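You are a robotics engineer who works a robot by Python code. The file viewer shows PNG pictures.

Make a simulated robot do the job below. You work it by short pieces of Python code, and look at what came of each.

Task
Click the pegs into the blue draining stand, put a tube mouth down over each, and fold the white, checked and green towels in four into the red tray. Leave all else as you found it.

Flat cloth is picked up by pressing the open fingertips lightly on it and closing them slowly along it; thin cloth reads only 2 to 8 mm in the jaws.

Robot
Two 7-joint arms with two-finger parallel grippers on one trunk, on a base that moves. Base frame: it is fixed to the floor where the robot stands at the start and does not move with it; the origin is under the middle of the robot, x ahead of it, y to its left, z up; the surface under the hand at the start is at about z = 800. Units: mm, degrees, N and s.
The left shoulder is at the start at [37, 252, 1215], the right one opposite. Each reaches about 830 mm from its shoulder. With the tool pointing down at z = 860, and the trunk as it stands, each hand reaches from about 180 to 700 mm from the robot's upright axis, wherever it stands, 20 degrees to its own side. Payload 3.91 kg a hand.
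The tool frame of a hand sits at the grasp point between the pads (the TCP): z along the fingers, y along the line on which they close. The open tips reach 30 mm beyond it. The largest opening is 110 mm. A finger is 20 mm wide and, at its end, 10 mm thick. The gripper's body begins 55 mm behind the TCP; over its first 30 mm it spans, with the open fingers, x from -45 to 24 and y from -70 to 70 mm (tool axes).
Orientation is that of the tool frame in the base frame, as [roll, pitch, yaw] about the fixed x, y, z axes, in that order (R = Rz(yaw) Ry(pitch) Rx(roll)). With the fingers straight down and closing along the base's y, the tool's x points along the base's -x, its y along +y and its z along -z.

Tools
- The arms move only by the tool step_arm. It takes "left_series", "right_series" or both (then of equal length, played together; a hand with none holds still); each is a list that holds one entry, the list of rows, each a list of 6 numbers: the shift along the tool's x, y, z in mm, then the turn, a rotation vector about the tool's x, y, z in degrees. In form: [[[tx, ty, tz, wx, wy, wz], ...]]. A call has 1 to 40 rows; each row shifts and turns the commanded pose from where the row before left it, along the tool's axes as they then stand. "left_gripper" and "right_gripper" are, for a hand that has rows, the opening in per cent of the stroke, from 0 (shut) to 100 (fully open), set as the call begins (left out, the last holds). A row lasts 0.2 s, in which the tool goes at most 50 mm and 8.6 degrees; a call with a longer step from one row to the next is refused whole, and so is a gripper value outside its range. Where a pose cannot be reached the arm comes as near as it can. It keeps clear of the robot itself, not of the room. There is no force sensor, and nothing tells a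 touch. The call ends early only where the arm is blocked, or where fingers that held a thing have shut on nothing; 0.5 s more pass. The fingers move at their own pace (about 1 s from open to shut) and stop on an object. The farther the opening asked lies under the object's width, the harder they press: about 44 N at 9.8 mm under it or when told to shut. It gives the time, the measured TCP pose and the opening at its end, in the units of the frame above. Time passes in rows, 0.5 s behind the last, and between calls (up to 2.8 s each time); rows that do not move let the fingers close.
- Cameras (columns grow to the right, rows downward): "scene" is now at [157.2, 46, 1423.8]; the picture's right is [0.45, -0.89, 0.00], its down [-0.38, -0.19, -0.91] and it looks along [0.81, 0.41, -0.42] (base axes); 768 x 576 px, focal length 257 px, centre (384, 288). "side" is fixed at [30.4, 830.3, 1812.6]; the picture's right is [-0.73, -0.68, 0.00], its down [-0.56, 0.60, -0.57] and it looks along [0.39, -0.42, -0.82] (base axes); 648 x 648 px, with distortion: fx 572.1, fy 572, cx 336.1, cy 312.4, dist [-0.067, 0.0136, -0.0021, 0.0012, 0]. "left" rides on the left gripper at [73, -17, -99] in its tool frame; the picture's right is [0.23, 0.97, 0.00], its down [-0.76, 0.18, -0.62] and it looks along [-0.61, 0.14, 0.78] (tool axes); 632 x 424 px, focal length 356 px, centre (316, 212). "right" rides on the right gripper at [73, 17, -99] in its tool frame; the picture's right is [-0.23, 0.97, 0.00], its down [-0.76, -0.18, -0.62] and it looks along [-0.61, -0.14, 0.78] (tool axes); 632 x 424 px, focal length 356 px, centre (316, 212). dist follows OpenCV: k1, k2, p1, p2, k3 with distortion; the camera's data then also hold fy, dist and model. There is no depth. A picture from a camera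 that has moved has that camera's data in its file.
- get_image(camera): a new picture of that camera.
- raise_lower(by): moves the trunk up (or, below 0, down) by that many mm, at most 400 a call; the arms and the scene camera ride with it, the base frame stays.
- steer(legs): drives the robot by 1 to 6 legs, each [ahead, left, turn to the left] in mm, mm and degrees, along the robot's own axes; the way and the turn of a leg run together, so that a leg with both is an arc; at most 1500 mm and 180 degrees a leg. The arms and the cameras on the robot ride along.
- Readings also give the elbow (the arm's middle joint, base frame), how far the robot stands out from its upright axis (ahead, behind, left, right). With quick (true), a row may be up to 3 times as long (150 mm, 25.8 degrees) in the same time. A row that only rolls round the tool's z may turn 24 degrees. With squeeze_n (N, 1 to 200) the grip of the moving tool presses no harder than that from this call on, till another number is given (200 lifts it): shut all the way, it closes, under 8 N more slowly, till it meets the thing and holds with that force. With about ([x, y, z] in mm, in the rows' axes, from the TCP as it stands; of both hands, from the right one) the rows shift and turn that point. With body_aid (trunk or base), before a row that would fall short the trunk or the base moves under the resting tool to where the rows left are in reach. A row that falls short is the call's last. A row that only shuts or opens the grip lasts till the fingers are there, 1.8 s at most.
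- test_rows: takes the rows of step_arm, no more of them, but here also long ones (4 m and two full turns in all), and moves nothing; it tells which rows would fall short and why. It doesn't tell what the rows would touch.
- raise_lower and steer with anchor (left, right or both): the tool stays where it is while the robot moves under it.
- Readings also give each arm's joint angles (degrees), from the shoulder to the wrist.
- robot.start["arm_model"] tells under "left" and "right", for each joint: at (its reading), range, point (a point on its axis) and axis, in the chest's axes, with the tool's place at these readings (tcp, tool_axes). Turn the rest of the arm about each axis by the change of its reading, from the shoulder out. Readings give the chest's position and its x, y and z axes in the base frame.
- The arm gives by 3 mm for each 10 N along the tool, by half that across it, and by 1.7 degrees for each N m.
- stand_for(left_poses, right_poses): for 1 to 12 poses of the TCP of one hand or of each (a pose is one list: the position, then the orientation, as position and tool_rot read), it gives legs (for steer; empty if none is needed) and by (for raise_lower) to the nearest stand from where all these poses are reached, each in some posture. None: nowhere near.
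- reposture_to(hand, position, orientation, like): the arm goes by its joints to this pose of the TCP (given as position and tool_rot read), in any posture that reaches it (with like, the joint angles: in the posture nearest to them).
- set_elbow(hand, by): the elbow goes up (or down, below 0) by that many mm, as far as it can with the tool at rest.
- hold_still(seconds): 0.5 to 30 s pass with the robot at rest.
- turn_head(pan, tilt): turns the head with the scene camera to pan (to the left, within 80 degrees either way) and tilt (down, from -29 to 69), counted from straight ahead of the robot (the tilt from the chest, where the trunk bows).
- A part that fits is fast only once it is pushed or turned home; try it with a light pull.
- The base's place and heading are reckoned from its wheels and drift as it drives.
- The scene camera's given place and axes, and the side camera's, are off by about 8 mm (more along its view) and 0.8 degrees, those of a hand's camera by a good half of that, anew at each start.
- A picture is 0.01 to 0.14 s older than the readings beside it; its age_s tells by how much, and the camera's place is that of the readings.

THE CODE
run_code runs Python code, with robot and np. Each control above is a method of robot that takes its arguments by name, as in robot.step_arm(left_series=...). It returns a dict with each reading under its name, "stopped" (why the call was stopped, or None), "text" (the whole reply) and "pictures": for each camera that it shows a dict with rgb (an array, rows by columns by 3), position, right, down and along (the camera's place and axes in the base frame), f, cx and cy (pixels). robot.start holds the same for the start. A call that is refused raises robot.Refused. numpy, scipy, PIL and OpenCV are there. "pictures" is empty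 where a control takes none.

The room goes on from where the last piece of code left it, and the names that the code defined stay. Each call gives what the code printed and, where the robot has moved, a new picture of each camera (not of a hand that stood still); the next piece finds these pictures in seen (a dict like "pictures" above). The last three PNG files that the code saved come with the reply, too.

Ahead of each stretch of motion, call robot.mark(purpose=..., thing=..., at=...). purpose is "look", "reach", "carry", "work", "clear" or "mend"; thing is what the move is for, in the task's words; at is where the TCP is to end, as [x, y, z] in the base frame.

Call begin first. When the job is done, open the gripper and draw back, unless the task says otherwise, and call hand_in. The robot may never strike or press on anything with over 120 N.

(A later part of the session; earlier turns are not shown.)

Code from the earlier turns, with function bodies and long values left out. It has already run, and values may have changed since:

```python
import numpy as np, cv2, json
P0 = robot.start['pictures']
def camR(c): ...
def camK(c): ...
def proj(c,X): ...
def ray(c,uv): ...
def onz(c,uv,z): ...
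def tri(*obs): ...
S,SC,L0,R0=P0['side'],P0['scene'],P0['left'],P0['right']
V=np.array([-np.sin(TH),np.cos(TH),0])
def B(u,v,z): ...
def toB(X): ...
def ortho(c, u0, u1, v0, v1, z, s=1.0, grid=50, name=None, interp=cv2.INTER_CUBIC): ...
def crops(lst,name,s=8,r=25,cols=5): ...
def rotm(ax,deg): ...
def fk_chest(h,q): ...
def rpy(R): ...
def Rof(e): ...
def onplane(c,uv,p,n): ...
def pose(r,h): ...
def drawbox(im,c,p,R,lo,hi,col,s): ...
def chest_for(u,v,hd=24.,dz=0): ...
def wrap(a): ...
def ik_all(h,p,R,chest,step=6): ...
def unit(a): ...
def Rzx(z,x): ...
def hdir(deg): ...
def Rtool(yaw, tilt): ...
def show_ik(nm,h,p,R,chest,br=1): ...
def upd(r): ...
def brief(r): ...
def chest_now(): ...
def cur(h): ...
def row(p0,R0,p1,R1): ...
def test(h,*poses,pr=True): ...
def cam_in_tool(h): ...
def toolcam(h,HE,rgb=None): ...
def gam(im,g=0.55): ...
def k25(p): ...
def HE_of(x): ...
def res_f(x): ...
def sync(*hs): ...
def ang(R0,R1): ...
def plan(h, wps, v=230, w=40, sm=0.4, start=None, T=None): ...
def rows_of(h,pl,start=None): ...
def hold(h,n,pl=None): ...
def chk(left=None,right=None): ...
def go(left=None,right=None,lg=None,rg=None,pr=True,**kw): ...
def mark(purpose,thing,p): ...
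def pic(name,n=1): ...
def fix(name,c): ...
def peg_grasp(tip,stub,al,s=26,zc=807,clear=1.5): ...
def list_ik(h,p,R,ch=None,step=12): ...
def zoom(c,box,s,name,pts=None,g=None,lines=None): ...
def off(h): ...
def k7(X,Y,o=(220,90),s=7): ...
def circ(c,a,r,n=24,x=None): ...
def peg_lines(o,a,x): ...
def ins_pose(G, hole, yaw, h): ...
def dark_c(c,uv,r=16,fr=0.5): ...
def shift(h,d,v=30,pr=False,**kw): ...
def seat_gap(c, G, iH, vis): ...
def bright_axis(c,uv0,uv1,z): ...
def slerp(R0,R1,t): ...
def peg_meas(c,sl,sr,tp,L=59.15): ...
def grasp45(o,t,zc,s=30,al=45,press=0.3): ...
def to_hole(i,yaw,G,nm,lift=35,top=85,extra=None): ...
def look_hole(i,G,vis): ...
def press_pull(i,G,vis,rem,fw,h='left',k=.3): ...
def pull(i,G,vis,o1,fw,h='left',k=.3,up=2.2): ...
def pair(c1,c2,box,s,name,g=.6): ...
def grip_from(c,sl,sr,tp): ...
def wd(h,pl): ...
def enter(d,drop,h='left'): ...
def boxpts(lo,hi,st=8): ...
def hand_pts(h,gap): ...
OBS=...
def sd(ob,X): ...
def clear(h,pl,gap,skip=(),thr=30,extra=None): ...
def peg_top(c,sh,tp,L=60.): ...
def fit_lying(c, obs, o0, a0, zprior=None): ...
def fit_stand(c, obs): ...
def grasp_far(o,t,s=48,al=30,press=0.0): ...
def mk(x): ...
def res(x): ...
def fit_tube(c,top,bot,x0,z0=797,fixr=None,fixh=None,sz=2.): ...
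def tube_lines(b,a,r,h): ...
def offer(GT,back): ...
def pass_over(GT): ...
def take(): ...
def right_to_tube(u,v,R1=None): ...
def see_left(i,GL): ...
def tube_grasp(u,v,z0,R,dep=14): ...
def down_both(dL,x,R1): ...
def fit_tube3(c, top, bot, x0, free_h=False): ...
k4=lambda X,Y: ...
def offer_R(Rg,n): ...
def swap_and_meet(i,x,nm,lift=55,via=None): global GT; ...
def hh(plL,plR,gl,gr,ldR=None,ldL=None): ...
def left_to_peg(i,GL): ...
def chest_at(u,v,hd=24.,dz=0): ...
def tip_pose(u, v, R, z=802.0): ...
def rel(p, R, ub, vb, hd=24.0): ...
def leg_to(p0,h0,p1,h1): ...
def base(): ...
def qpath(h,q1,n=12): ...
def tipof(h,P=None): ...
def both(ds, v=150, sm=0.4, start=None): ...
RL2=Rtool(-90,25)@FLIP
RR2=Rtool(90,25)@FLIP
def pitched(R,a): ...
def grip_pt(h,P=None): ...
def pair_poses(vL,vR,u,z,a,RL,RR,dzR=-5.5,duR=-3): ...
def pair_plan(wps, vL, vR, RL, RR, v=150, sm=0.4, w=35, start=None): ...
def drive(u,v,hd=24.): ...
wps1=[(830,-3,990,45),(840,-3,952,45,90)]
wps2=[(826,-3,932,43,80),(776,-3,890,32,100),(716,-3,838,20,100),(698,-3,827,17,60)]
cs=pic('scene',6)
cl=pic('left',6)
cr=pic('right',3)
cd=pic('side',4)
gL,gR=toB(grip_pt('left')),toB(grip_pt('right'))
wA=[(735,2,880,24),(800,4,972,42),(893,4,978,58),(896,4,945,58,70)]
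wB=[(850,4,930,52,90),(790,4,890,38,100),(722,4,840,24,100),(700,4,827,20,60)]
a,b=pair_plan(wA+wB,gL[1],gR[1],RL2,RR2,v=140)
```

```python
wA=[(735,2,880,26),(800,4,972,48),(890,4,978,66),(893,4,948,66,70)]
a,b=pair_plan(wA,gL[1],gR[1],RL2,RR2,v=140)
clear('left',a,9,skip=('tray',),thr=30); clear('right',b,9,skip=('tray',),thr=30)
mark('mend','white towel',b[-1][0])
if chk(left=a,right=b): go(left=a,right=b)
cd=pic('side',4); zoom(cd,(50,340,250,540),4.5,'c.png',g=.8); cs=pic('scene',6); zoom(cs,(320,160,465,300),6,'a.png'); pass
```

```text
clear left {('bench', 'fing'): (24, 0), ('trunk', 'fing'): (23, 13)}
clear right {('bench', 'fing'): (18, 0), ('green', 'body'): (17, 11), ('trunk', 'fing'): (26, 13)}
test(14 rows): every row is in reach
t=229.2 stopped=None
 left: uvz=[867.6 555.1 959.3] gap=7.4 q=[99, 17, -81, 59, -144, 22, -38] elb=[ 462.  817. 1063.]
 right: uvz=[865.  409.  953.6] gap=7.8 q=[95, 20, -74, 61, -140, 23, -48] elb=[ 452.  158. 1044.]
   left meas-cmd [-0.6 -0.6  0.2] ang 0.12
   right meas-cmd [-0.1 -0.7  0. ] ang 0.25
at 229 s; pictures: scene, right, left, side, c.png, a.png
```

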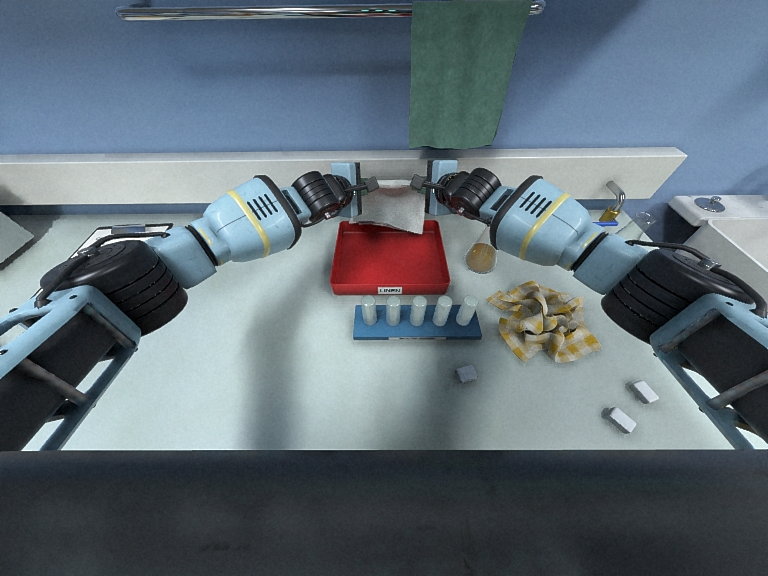

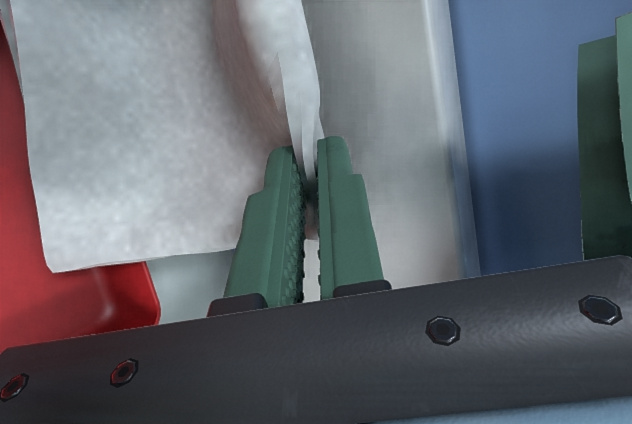

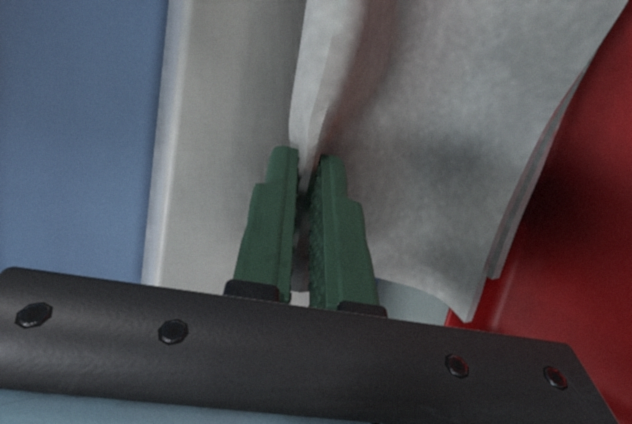

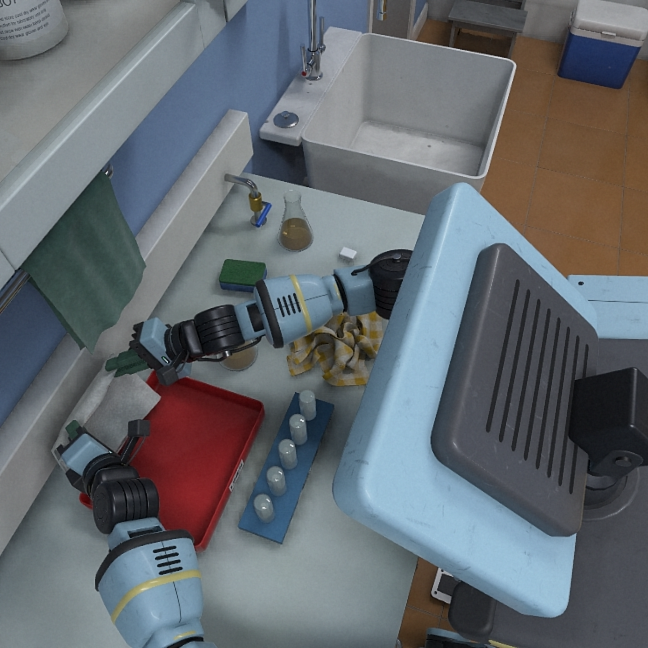

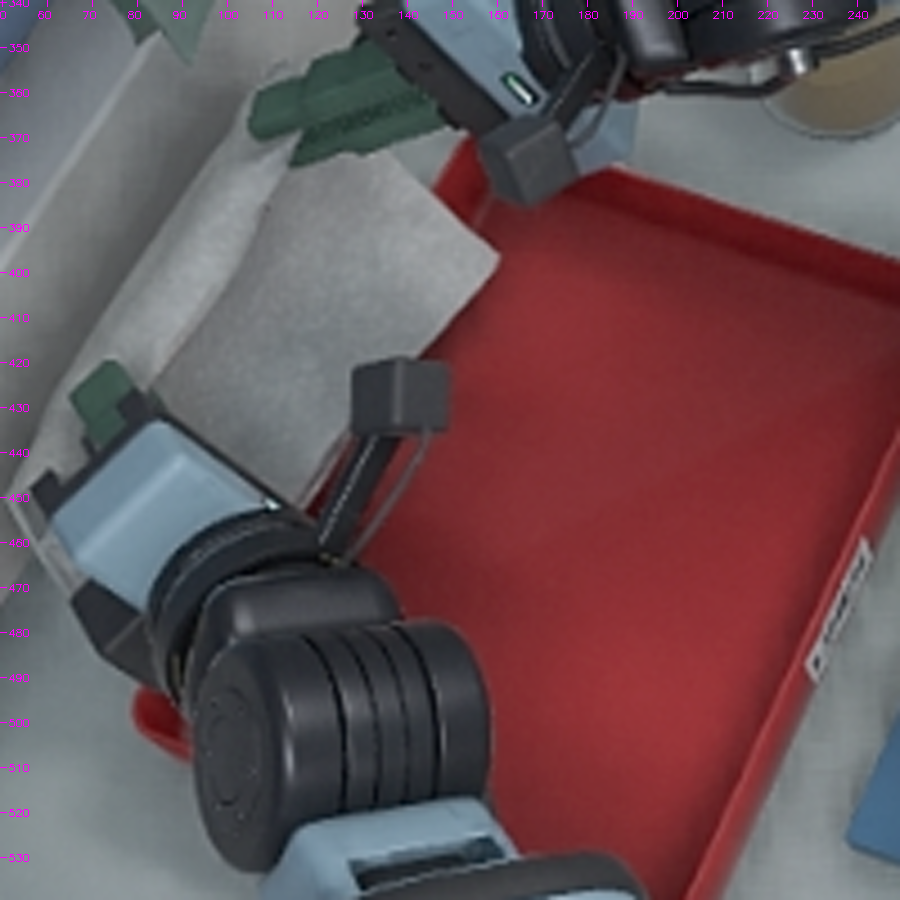

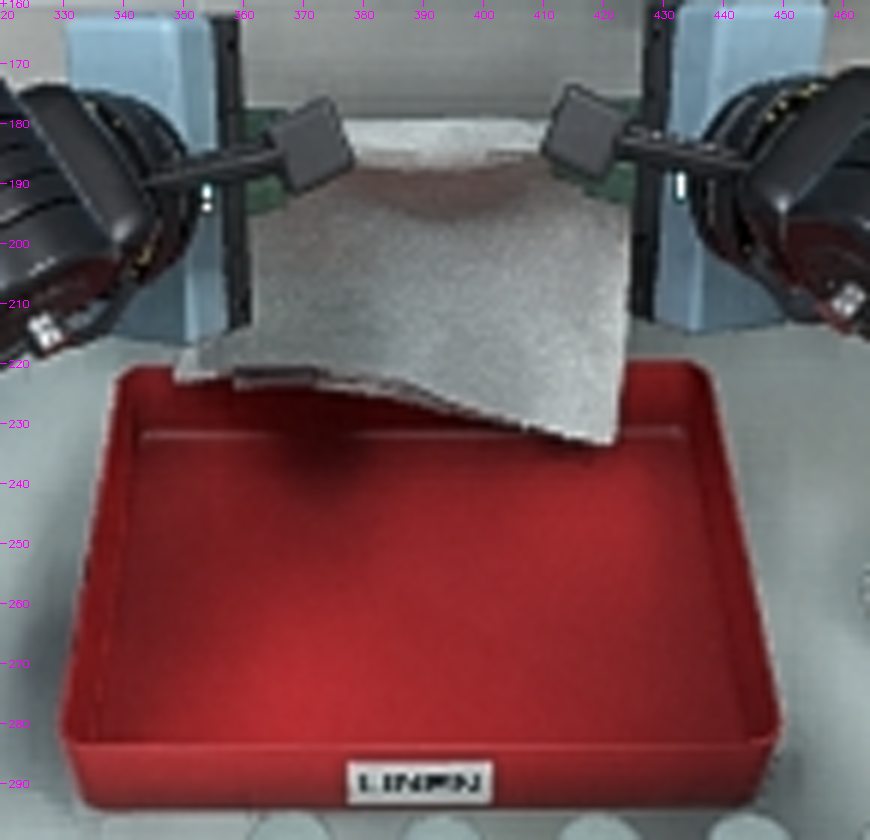

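```python
cl=pic('left',6); cr=pic('right',3)
for nm,o in [('R corner',((cr,(53,272)),(cd,(160.5,397)))),('R corner',((cr,(53,272)),(cs,(421.5,233)))),('L outer',((cl,(468,322)),(cs,(348.5,223)))),('L inner',((cl,(500,279)),(cs,(358.5,224))))]:
    X,e=tri(*o); print(nm,toB(X),np.round(e,1))
zoom(cr,(150,0,480,300),3,'a.png'); zoom(cl,(150,0,560,340),2.5,'b.png',g=.8); pass
```

```text
R corner [821.6 406.1 873.6] [0.4 0.4]
R corner [833.1 394.9 841.7] [4.6 4.6]
L outer [850.9 594.  865.2] [3.8 3.8]
L inner [842.7 566.8 867.5] [4.2 4.2]
at 229 s; pictures: a.png, b.png
```

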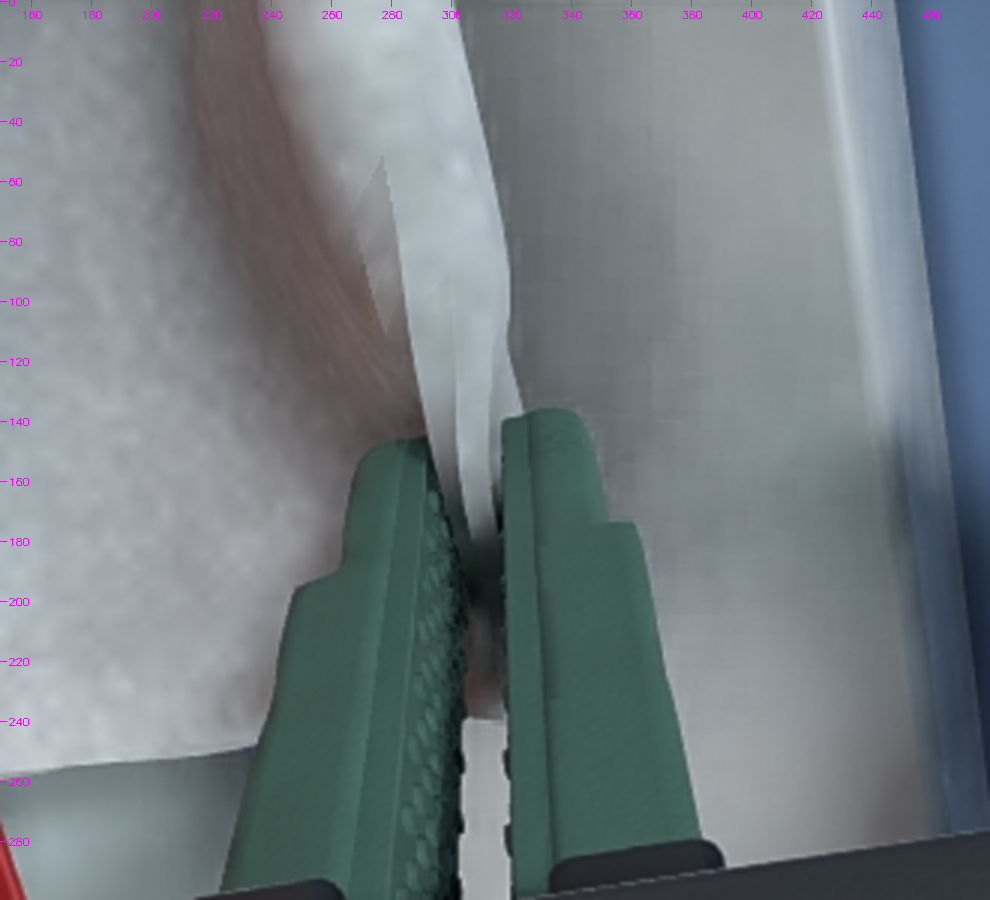

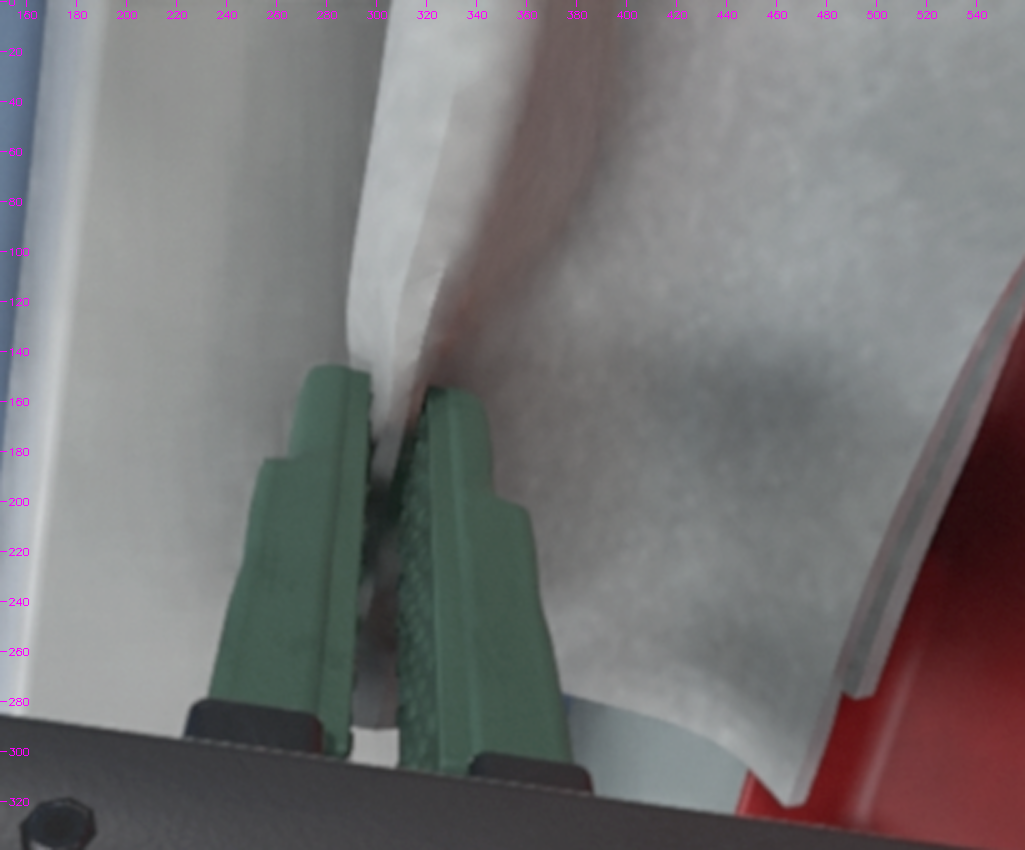

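```python
a,b=pair_plan([(896,4,1000,70,90)],gL[1],gR[1],RL2,RR2,v=90)
clear('left',a,9,skip=('tray',),thr=30); clear('right',b,9,skip=('tray',),thr=30)
if chk(left=a,right=b): go(left=a,right=b,lg=0,rg=0,squeeze_n=40)
cd=pic('side',4); cs=pic('scene',6); cl=pic('left',6); cr=pic('right',3); zoom(cd,(30,330,230,530),4.5,'c.png',g=.8); zoom(cs,(320,140,465,280),6,'a.png'); pass
```

```text
clear left {('trunk', 'fing'): (21, 3)}
clear right {('trunk', 'fing'): (24, 3), ('green', 'body'): (17, 1), ('green', 'fing'): (7, 4)}
test(5 rows): every row is in reach
t=230.7 stopped=None
 left: uvz=[ 869.7  555.2 1009.3] gap=7.4 q=[101, 19, -78, 63, -147, 25, -37] elb=[ 465.  824. 1077.]
 right: uvz=[ 867.9  409.2 1004.1] gap=7.8 q=[98, 21, -73, 65, -143, 25, -46] elb=[ 455.  149. 1061.]
   left meas-cmd [-0.8 -0.6  0. ] ang 0.19
   right meas-cmd [ 0.4 -0.5  0.3] ang 0.27
at 232 s; pictures: scene, right, left, side, c.png, a.png
```

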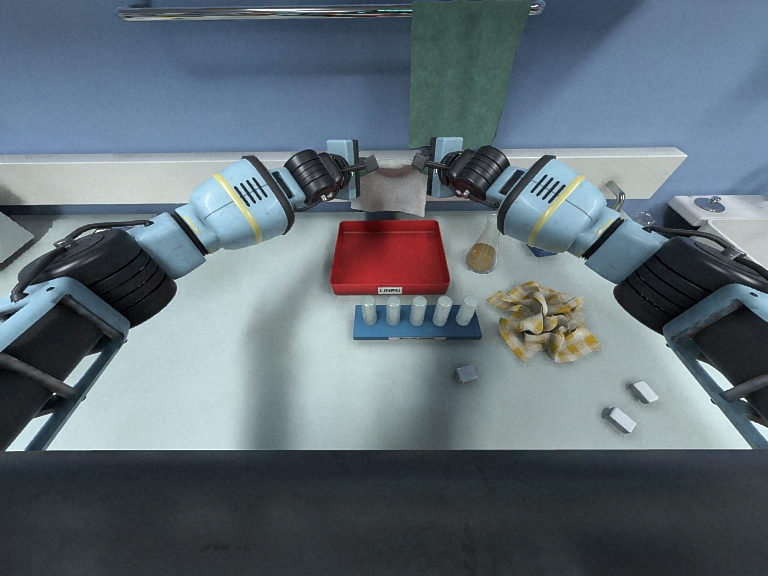

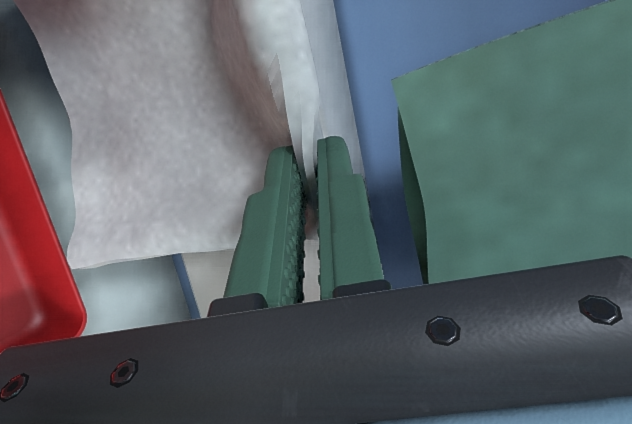

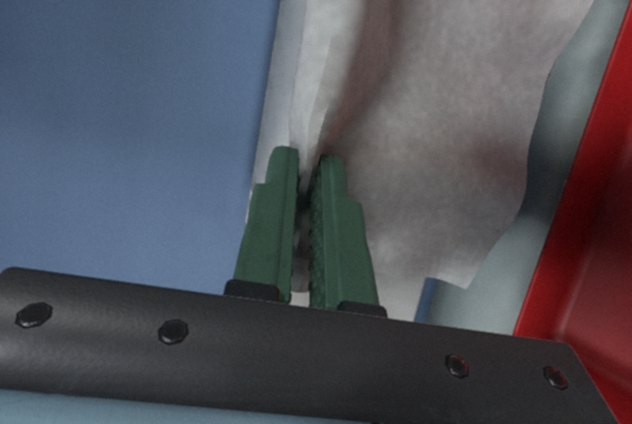

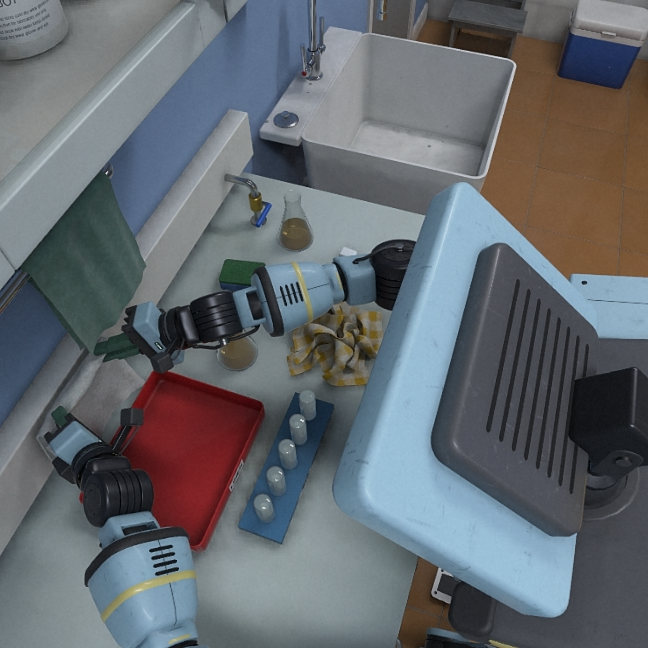

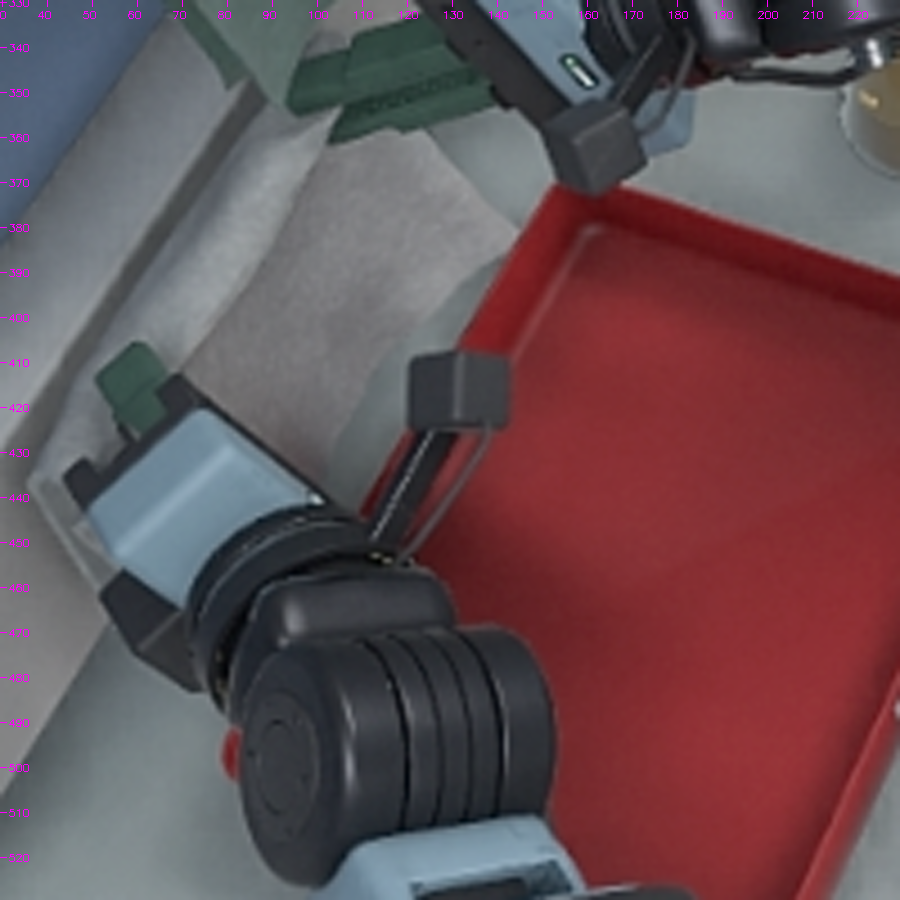

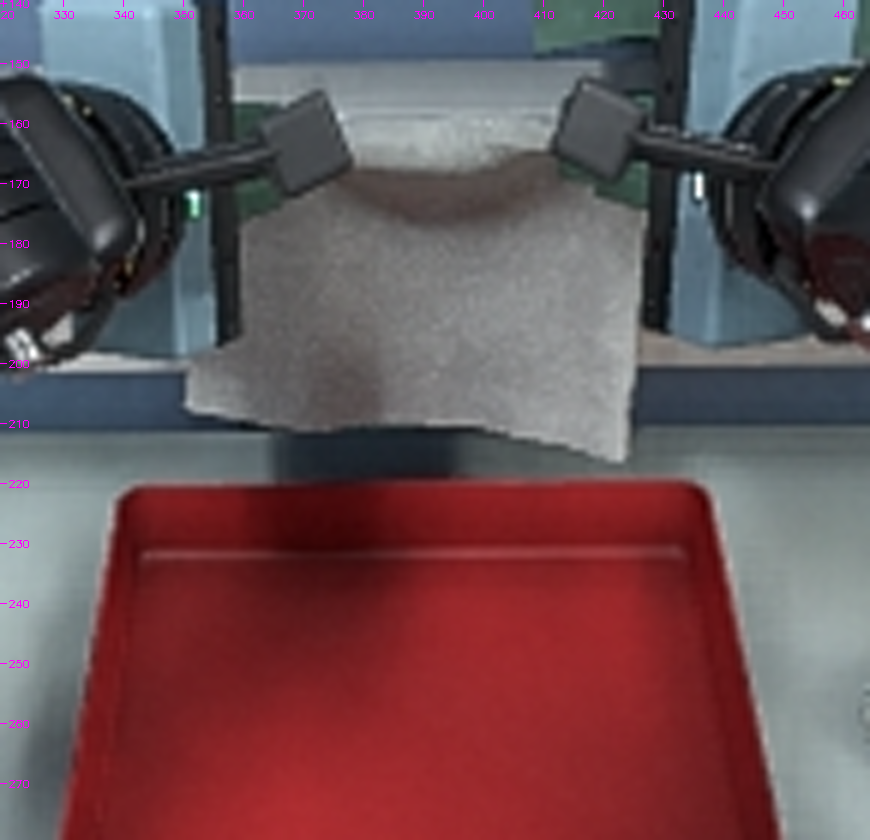

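```python
for nm,o in [('R corner',((cr,(68,269)),(cd,(144.5,381.5)))),('R corner',((cr,(68,269)),(cs,(423.5,216)))),('L outer',((cl,(467,288)),(cs,(350.5,207))))]:
    X,e=tri(*o); print(nm,toB(X),np.round(e,1))
print([toB(onplane(cr,q,B(0,v_,0),V)).round().tolist() for q,v_ in [((68,269),390),((72,130),440),((17,0),490)]])
print([toB(onplane(cl,q,B(0,v_,0),V)).round().tolist() for q,v_ in [((467,288),597),((528,180),545),((590,0),490)]])
```

```text
R corner [837.  405.8 922. ] [3.1 3.1]
R corner [852.1 392.6 884.2] [4.5 4.5]
L outer [879.3 587.4 895.9] [3.2 3.2]
[[869.0, 390.0, 849.0], [796.0, 440.0, 1013.0], [841.0, 490.0, 935.0]]
[[892.0, 597.0, 880.0], [1759.0, 545.0, -510.0], [811.0, 490.0, 986.0]]
at 232 s; pictures: none, as the robot has not moved
```

```python
wB=[(903,4,985,70,70),(902,4,955,68,80),(855,4,936,56,90),(790,4,893,40,100),(724,4,843,26,100),(700,4,828,21,60)]
a,b=pair_plan(wB,gL[1],gR[1],RL2,RR2,v=100)
clear('left',a,9,skip=('tray',),thr=30); clear('right',b,9,skip=('tray',),thr=30)
mark('carry','white towel',b[-1][0])
if chk(left=a,right=b): go(left=a,right=b)
cl=pic('left',6); cr=pic('right',3); cd=pic('side',4)
ortho(cl,640,880,420,640,812,4,name='a.png',grid=20); ortho(cr,640,880,340,560,810,4,name='b.png',grid=20); zoom(cd,(100,375,250,520),6,'c.png'); pass
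```

```text
clear left {('trunk', 'fing'): (14, 2), ('bench', 'fing'): (18, 17)}
clear right {('trunk', 'fing'): (17, 2), ('green', 'fing'): (10, 0), ('green', 'body'): (11, 2), ('bench', 'fing'): (12, 17), ('peg0', 'body'): (26, 17), ('peg1', 'body'): (26, 17)}
test(18 rows): every row is in reach
t=236.5 stopped=None
 left: uvz=[690.1 554.9 853.5] gap=7.1 q=[98, 28, -88, 85, -108, 51, -36] elb=[ 441.  876. 1060.]
 right: uvz=[687.3 408.7 848.4] gap=7.4 q=[92, 31, -79, 87, -111, 55, -40] elb=[ 424.   96. 1034.]
   left meas-cmd [-0.1 -0.9  0.1] ang 0.15
   right meas-cmd [-0.  -1.   0.5] ang 0.17
at 237 s; pictures: scene, right, left, side, a.png, b.png, c.png
```

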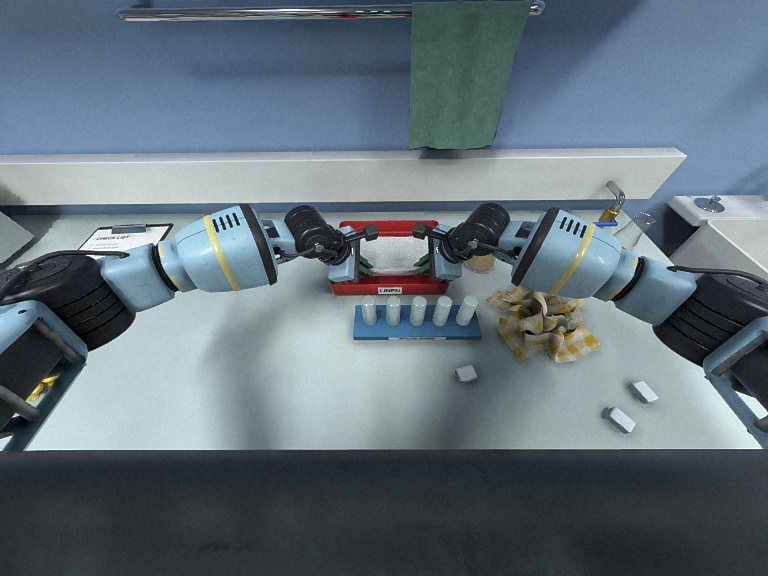

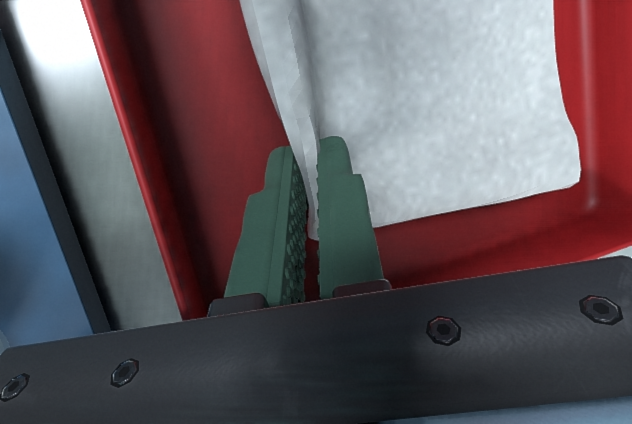

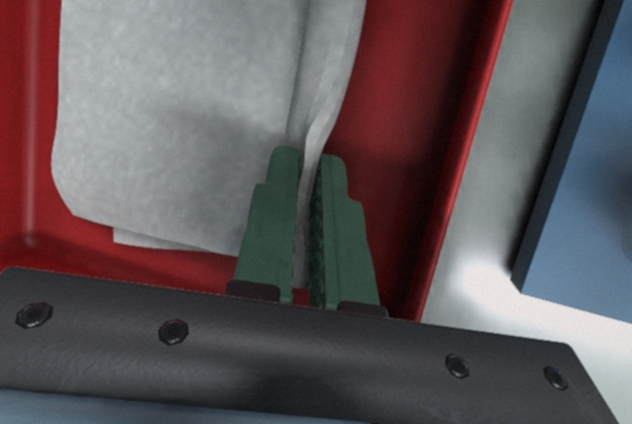

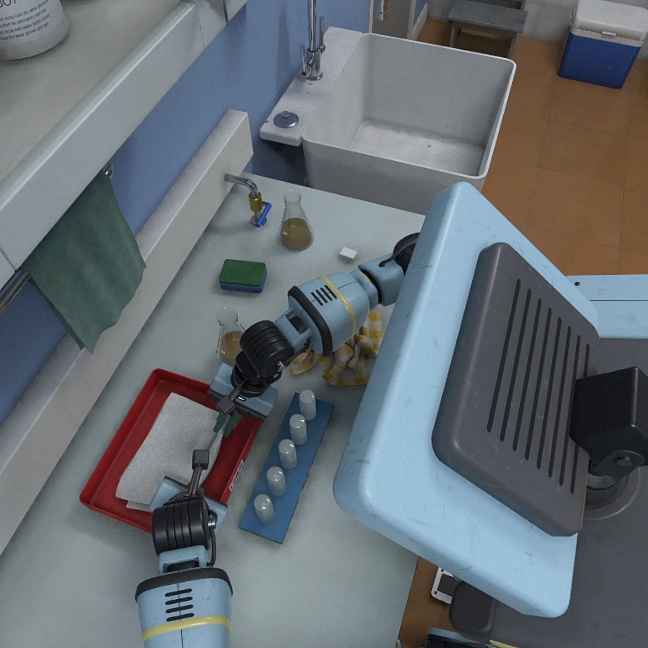

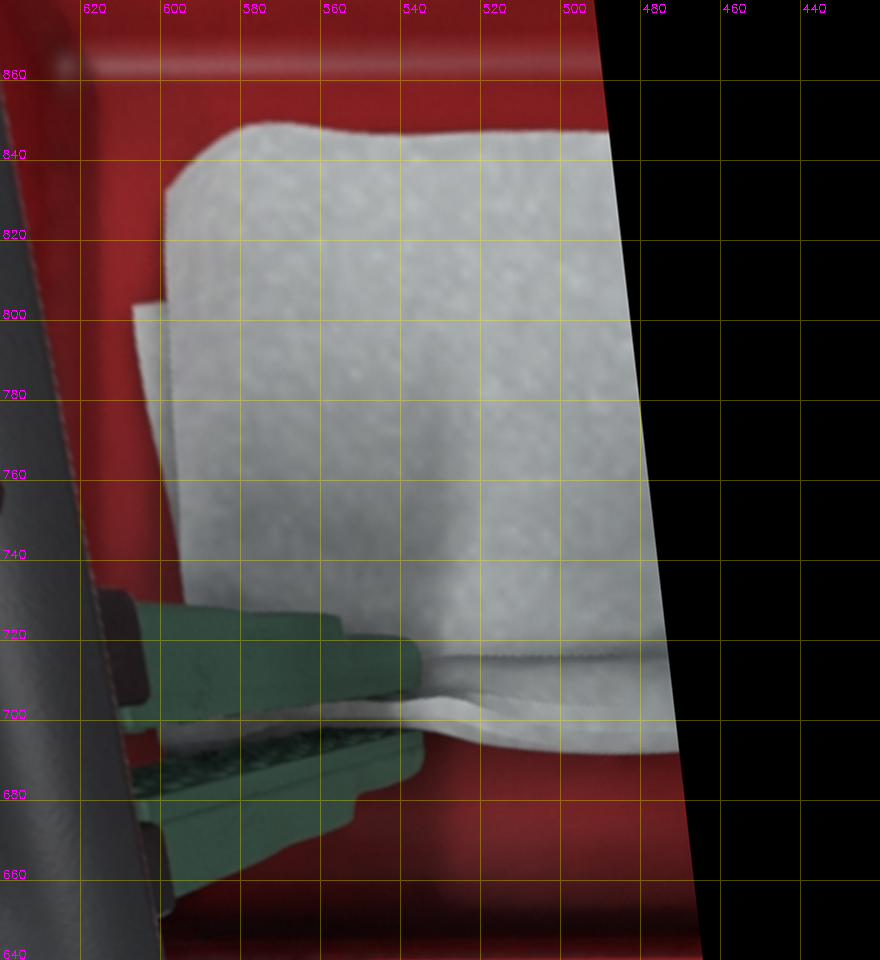

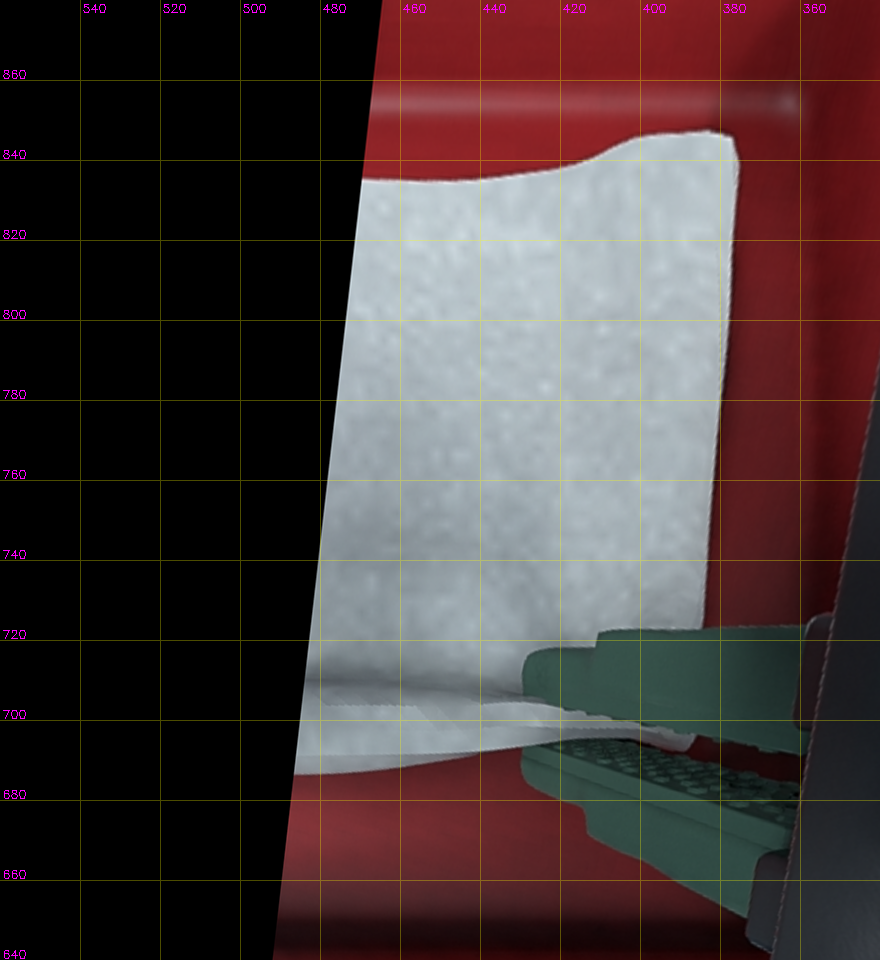

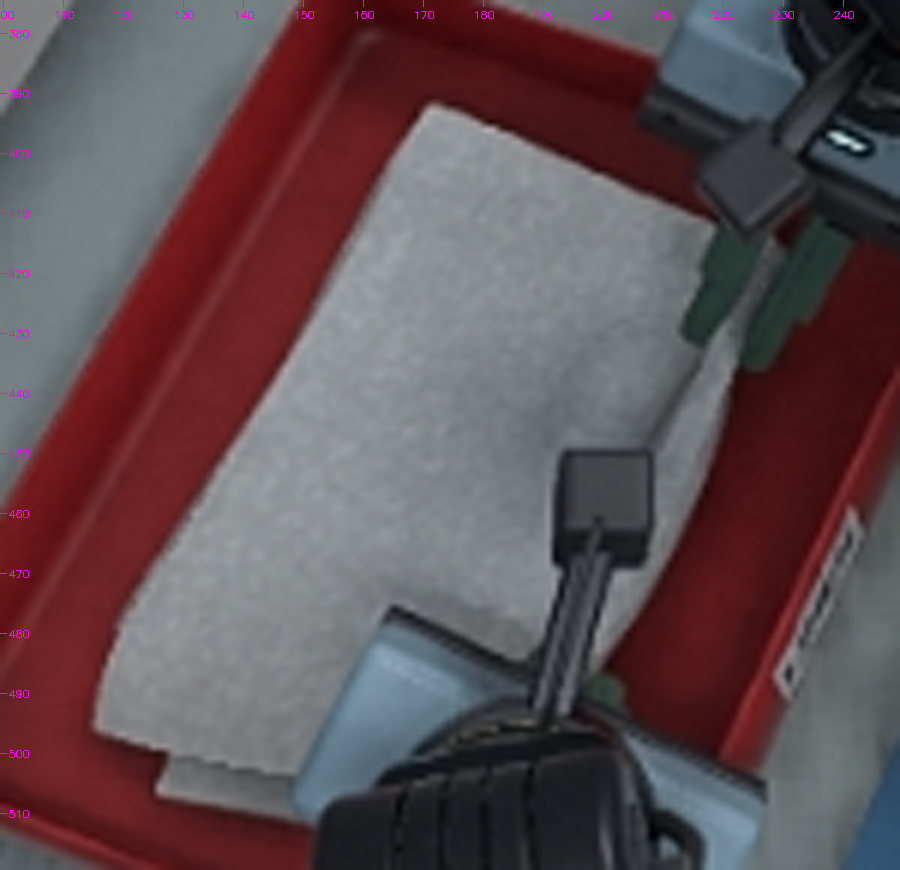

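```python
cs=pic('scene',8); zoom(cs,(475,270,615,375),7,'a.png')
zoom(S,(275,285,395,395),8,'b.png',g=.8)
ortho(P0['right'],440,720,0,300,815,3.2,name='c.png'); pass
```

```text
at 237 s; pictures: a.png, b.png, c.png
```

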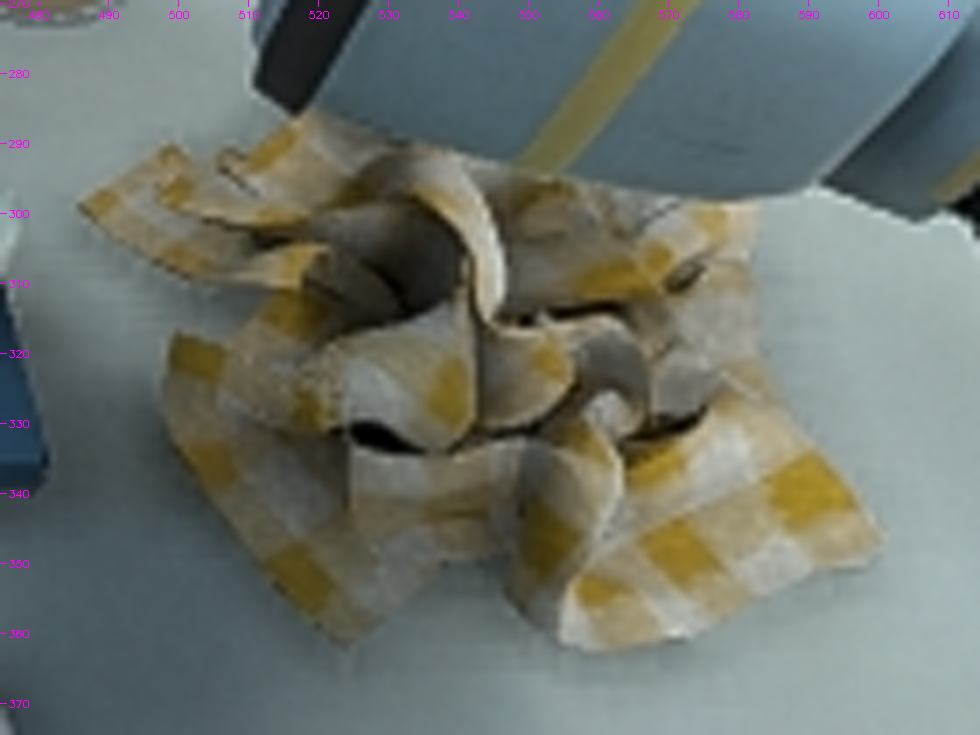

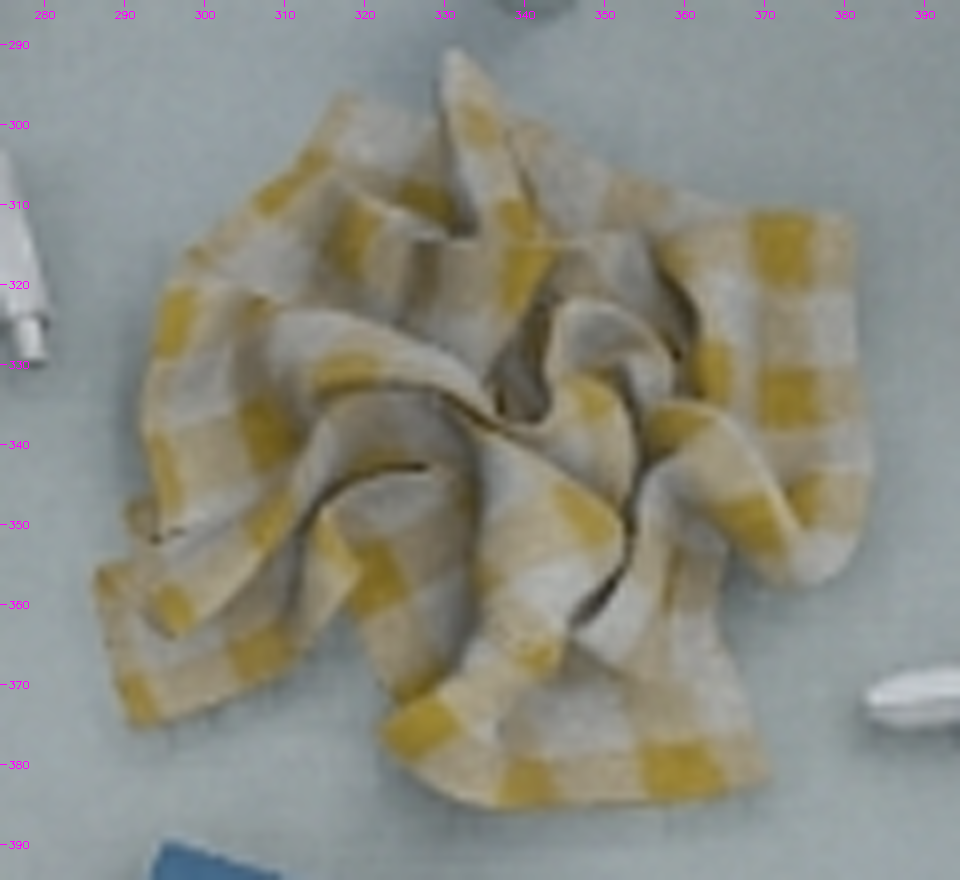

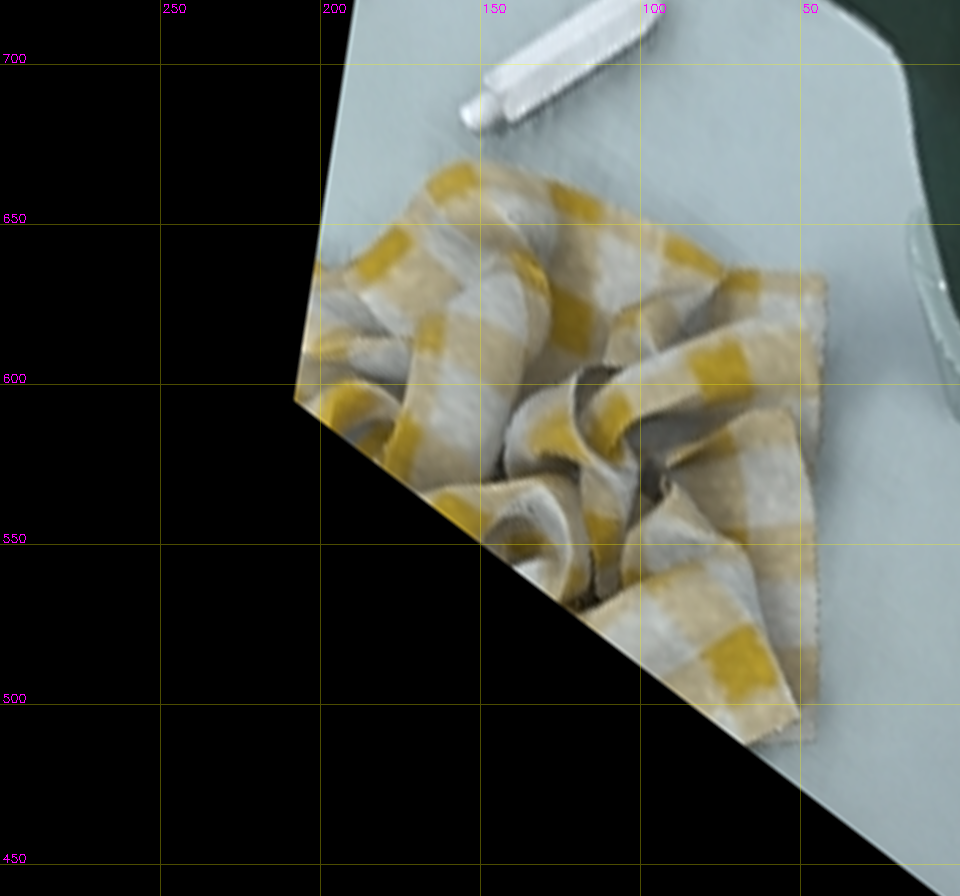

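```python
Sx=dict(S); Sx['position']=S['position']+B(-6.5,9,0)
ortho(Sx,340,700,-20,380,802,2.6,name='a.png'); ortho(cs,400,720,-20,320,800,2.6,name='b.png')
for nm,q in dict(A=(370.5,382.5),B=(381.5,311),C=(317,296),D=(290.5,375.5)).items(): print(nm,toB(onz(Sx,q,802)))
```

```text
A [468.7 223.2 802. ]
B [497.1  48.8 802. ]
C [642.8  55.9 802. ]
D [625.2 260.1 802. ]
at 237 s; pictures: a.png, b.png
```

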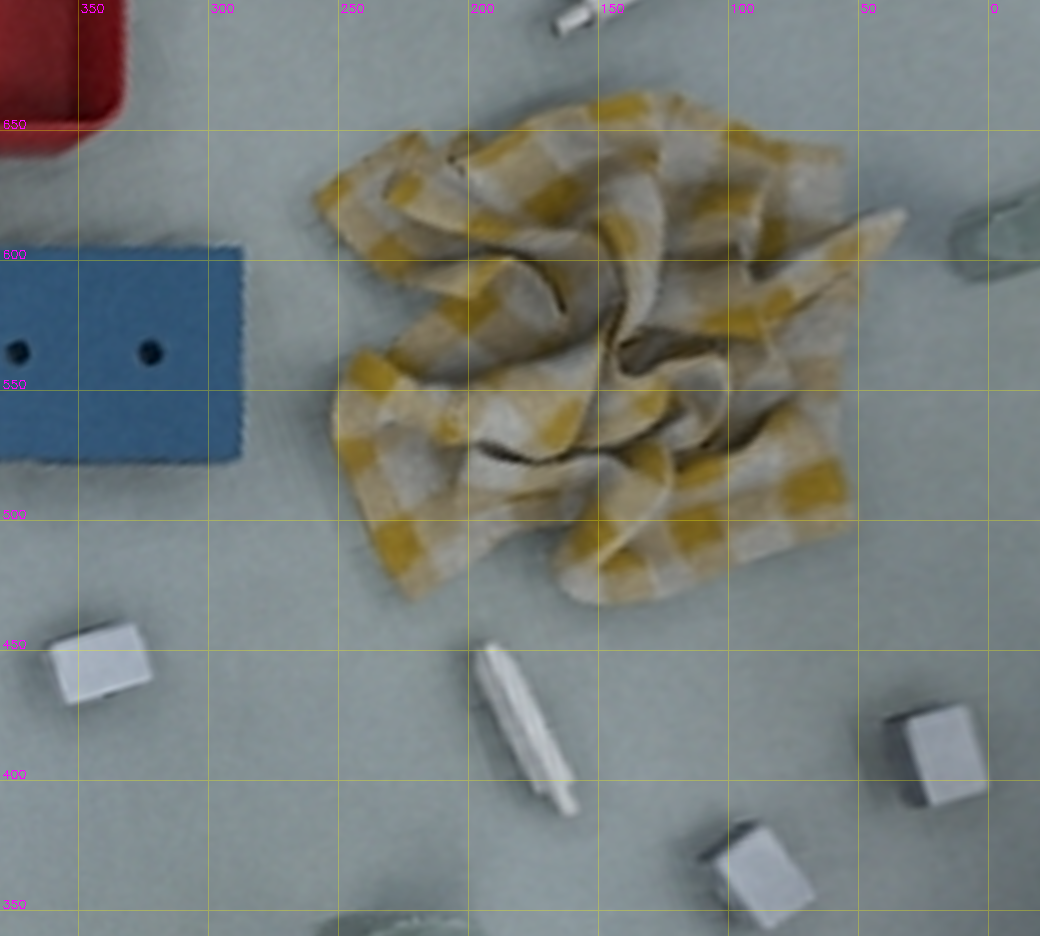

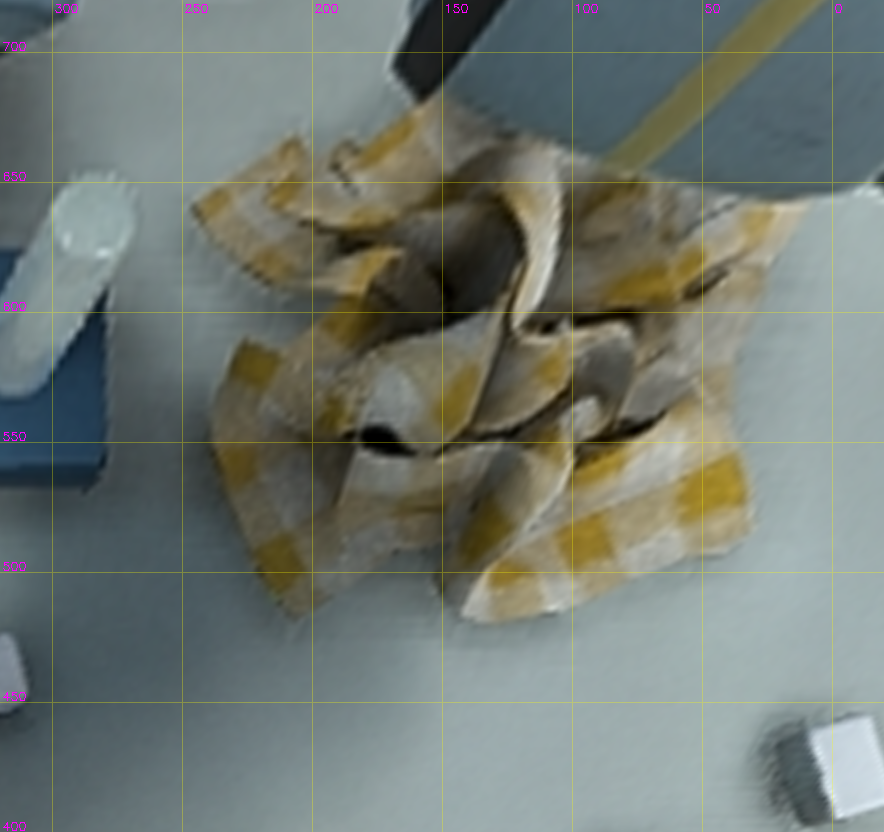

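```python
c=P0['right']; q=proj(c,np.array([B(480,30,800),B(660,30,800),B(480,160,830),B(660,160,830)])); print(q)
zoom(c,(490,0,632,150),6.5,'a.png',g=.9)
c=P0['left']; zoom(c,(285,95,405,205),8,'b.png',g=.9)
zoom(SC,(275,395,380,495),8,'c.png'); pass
```

```text
[[462.8  12.5]
 [507.9 112.2]
 [576.8 -59.5]
 [608.3  67.2]]
at 237 s; pictures: a.png, b.png, c.png
```

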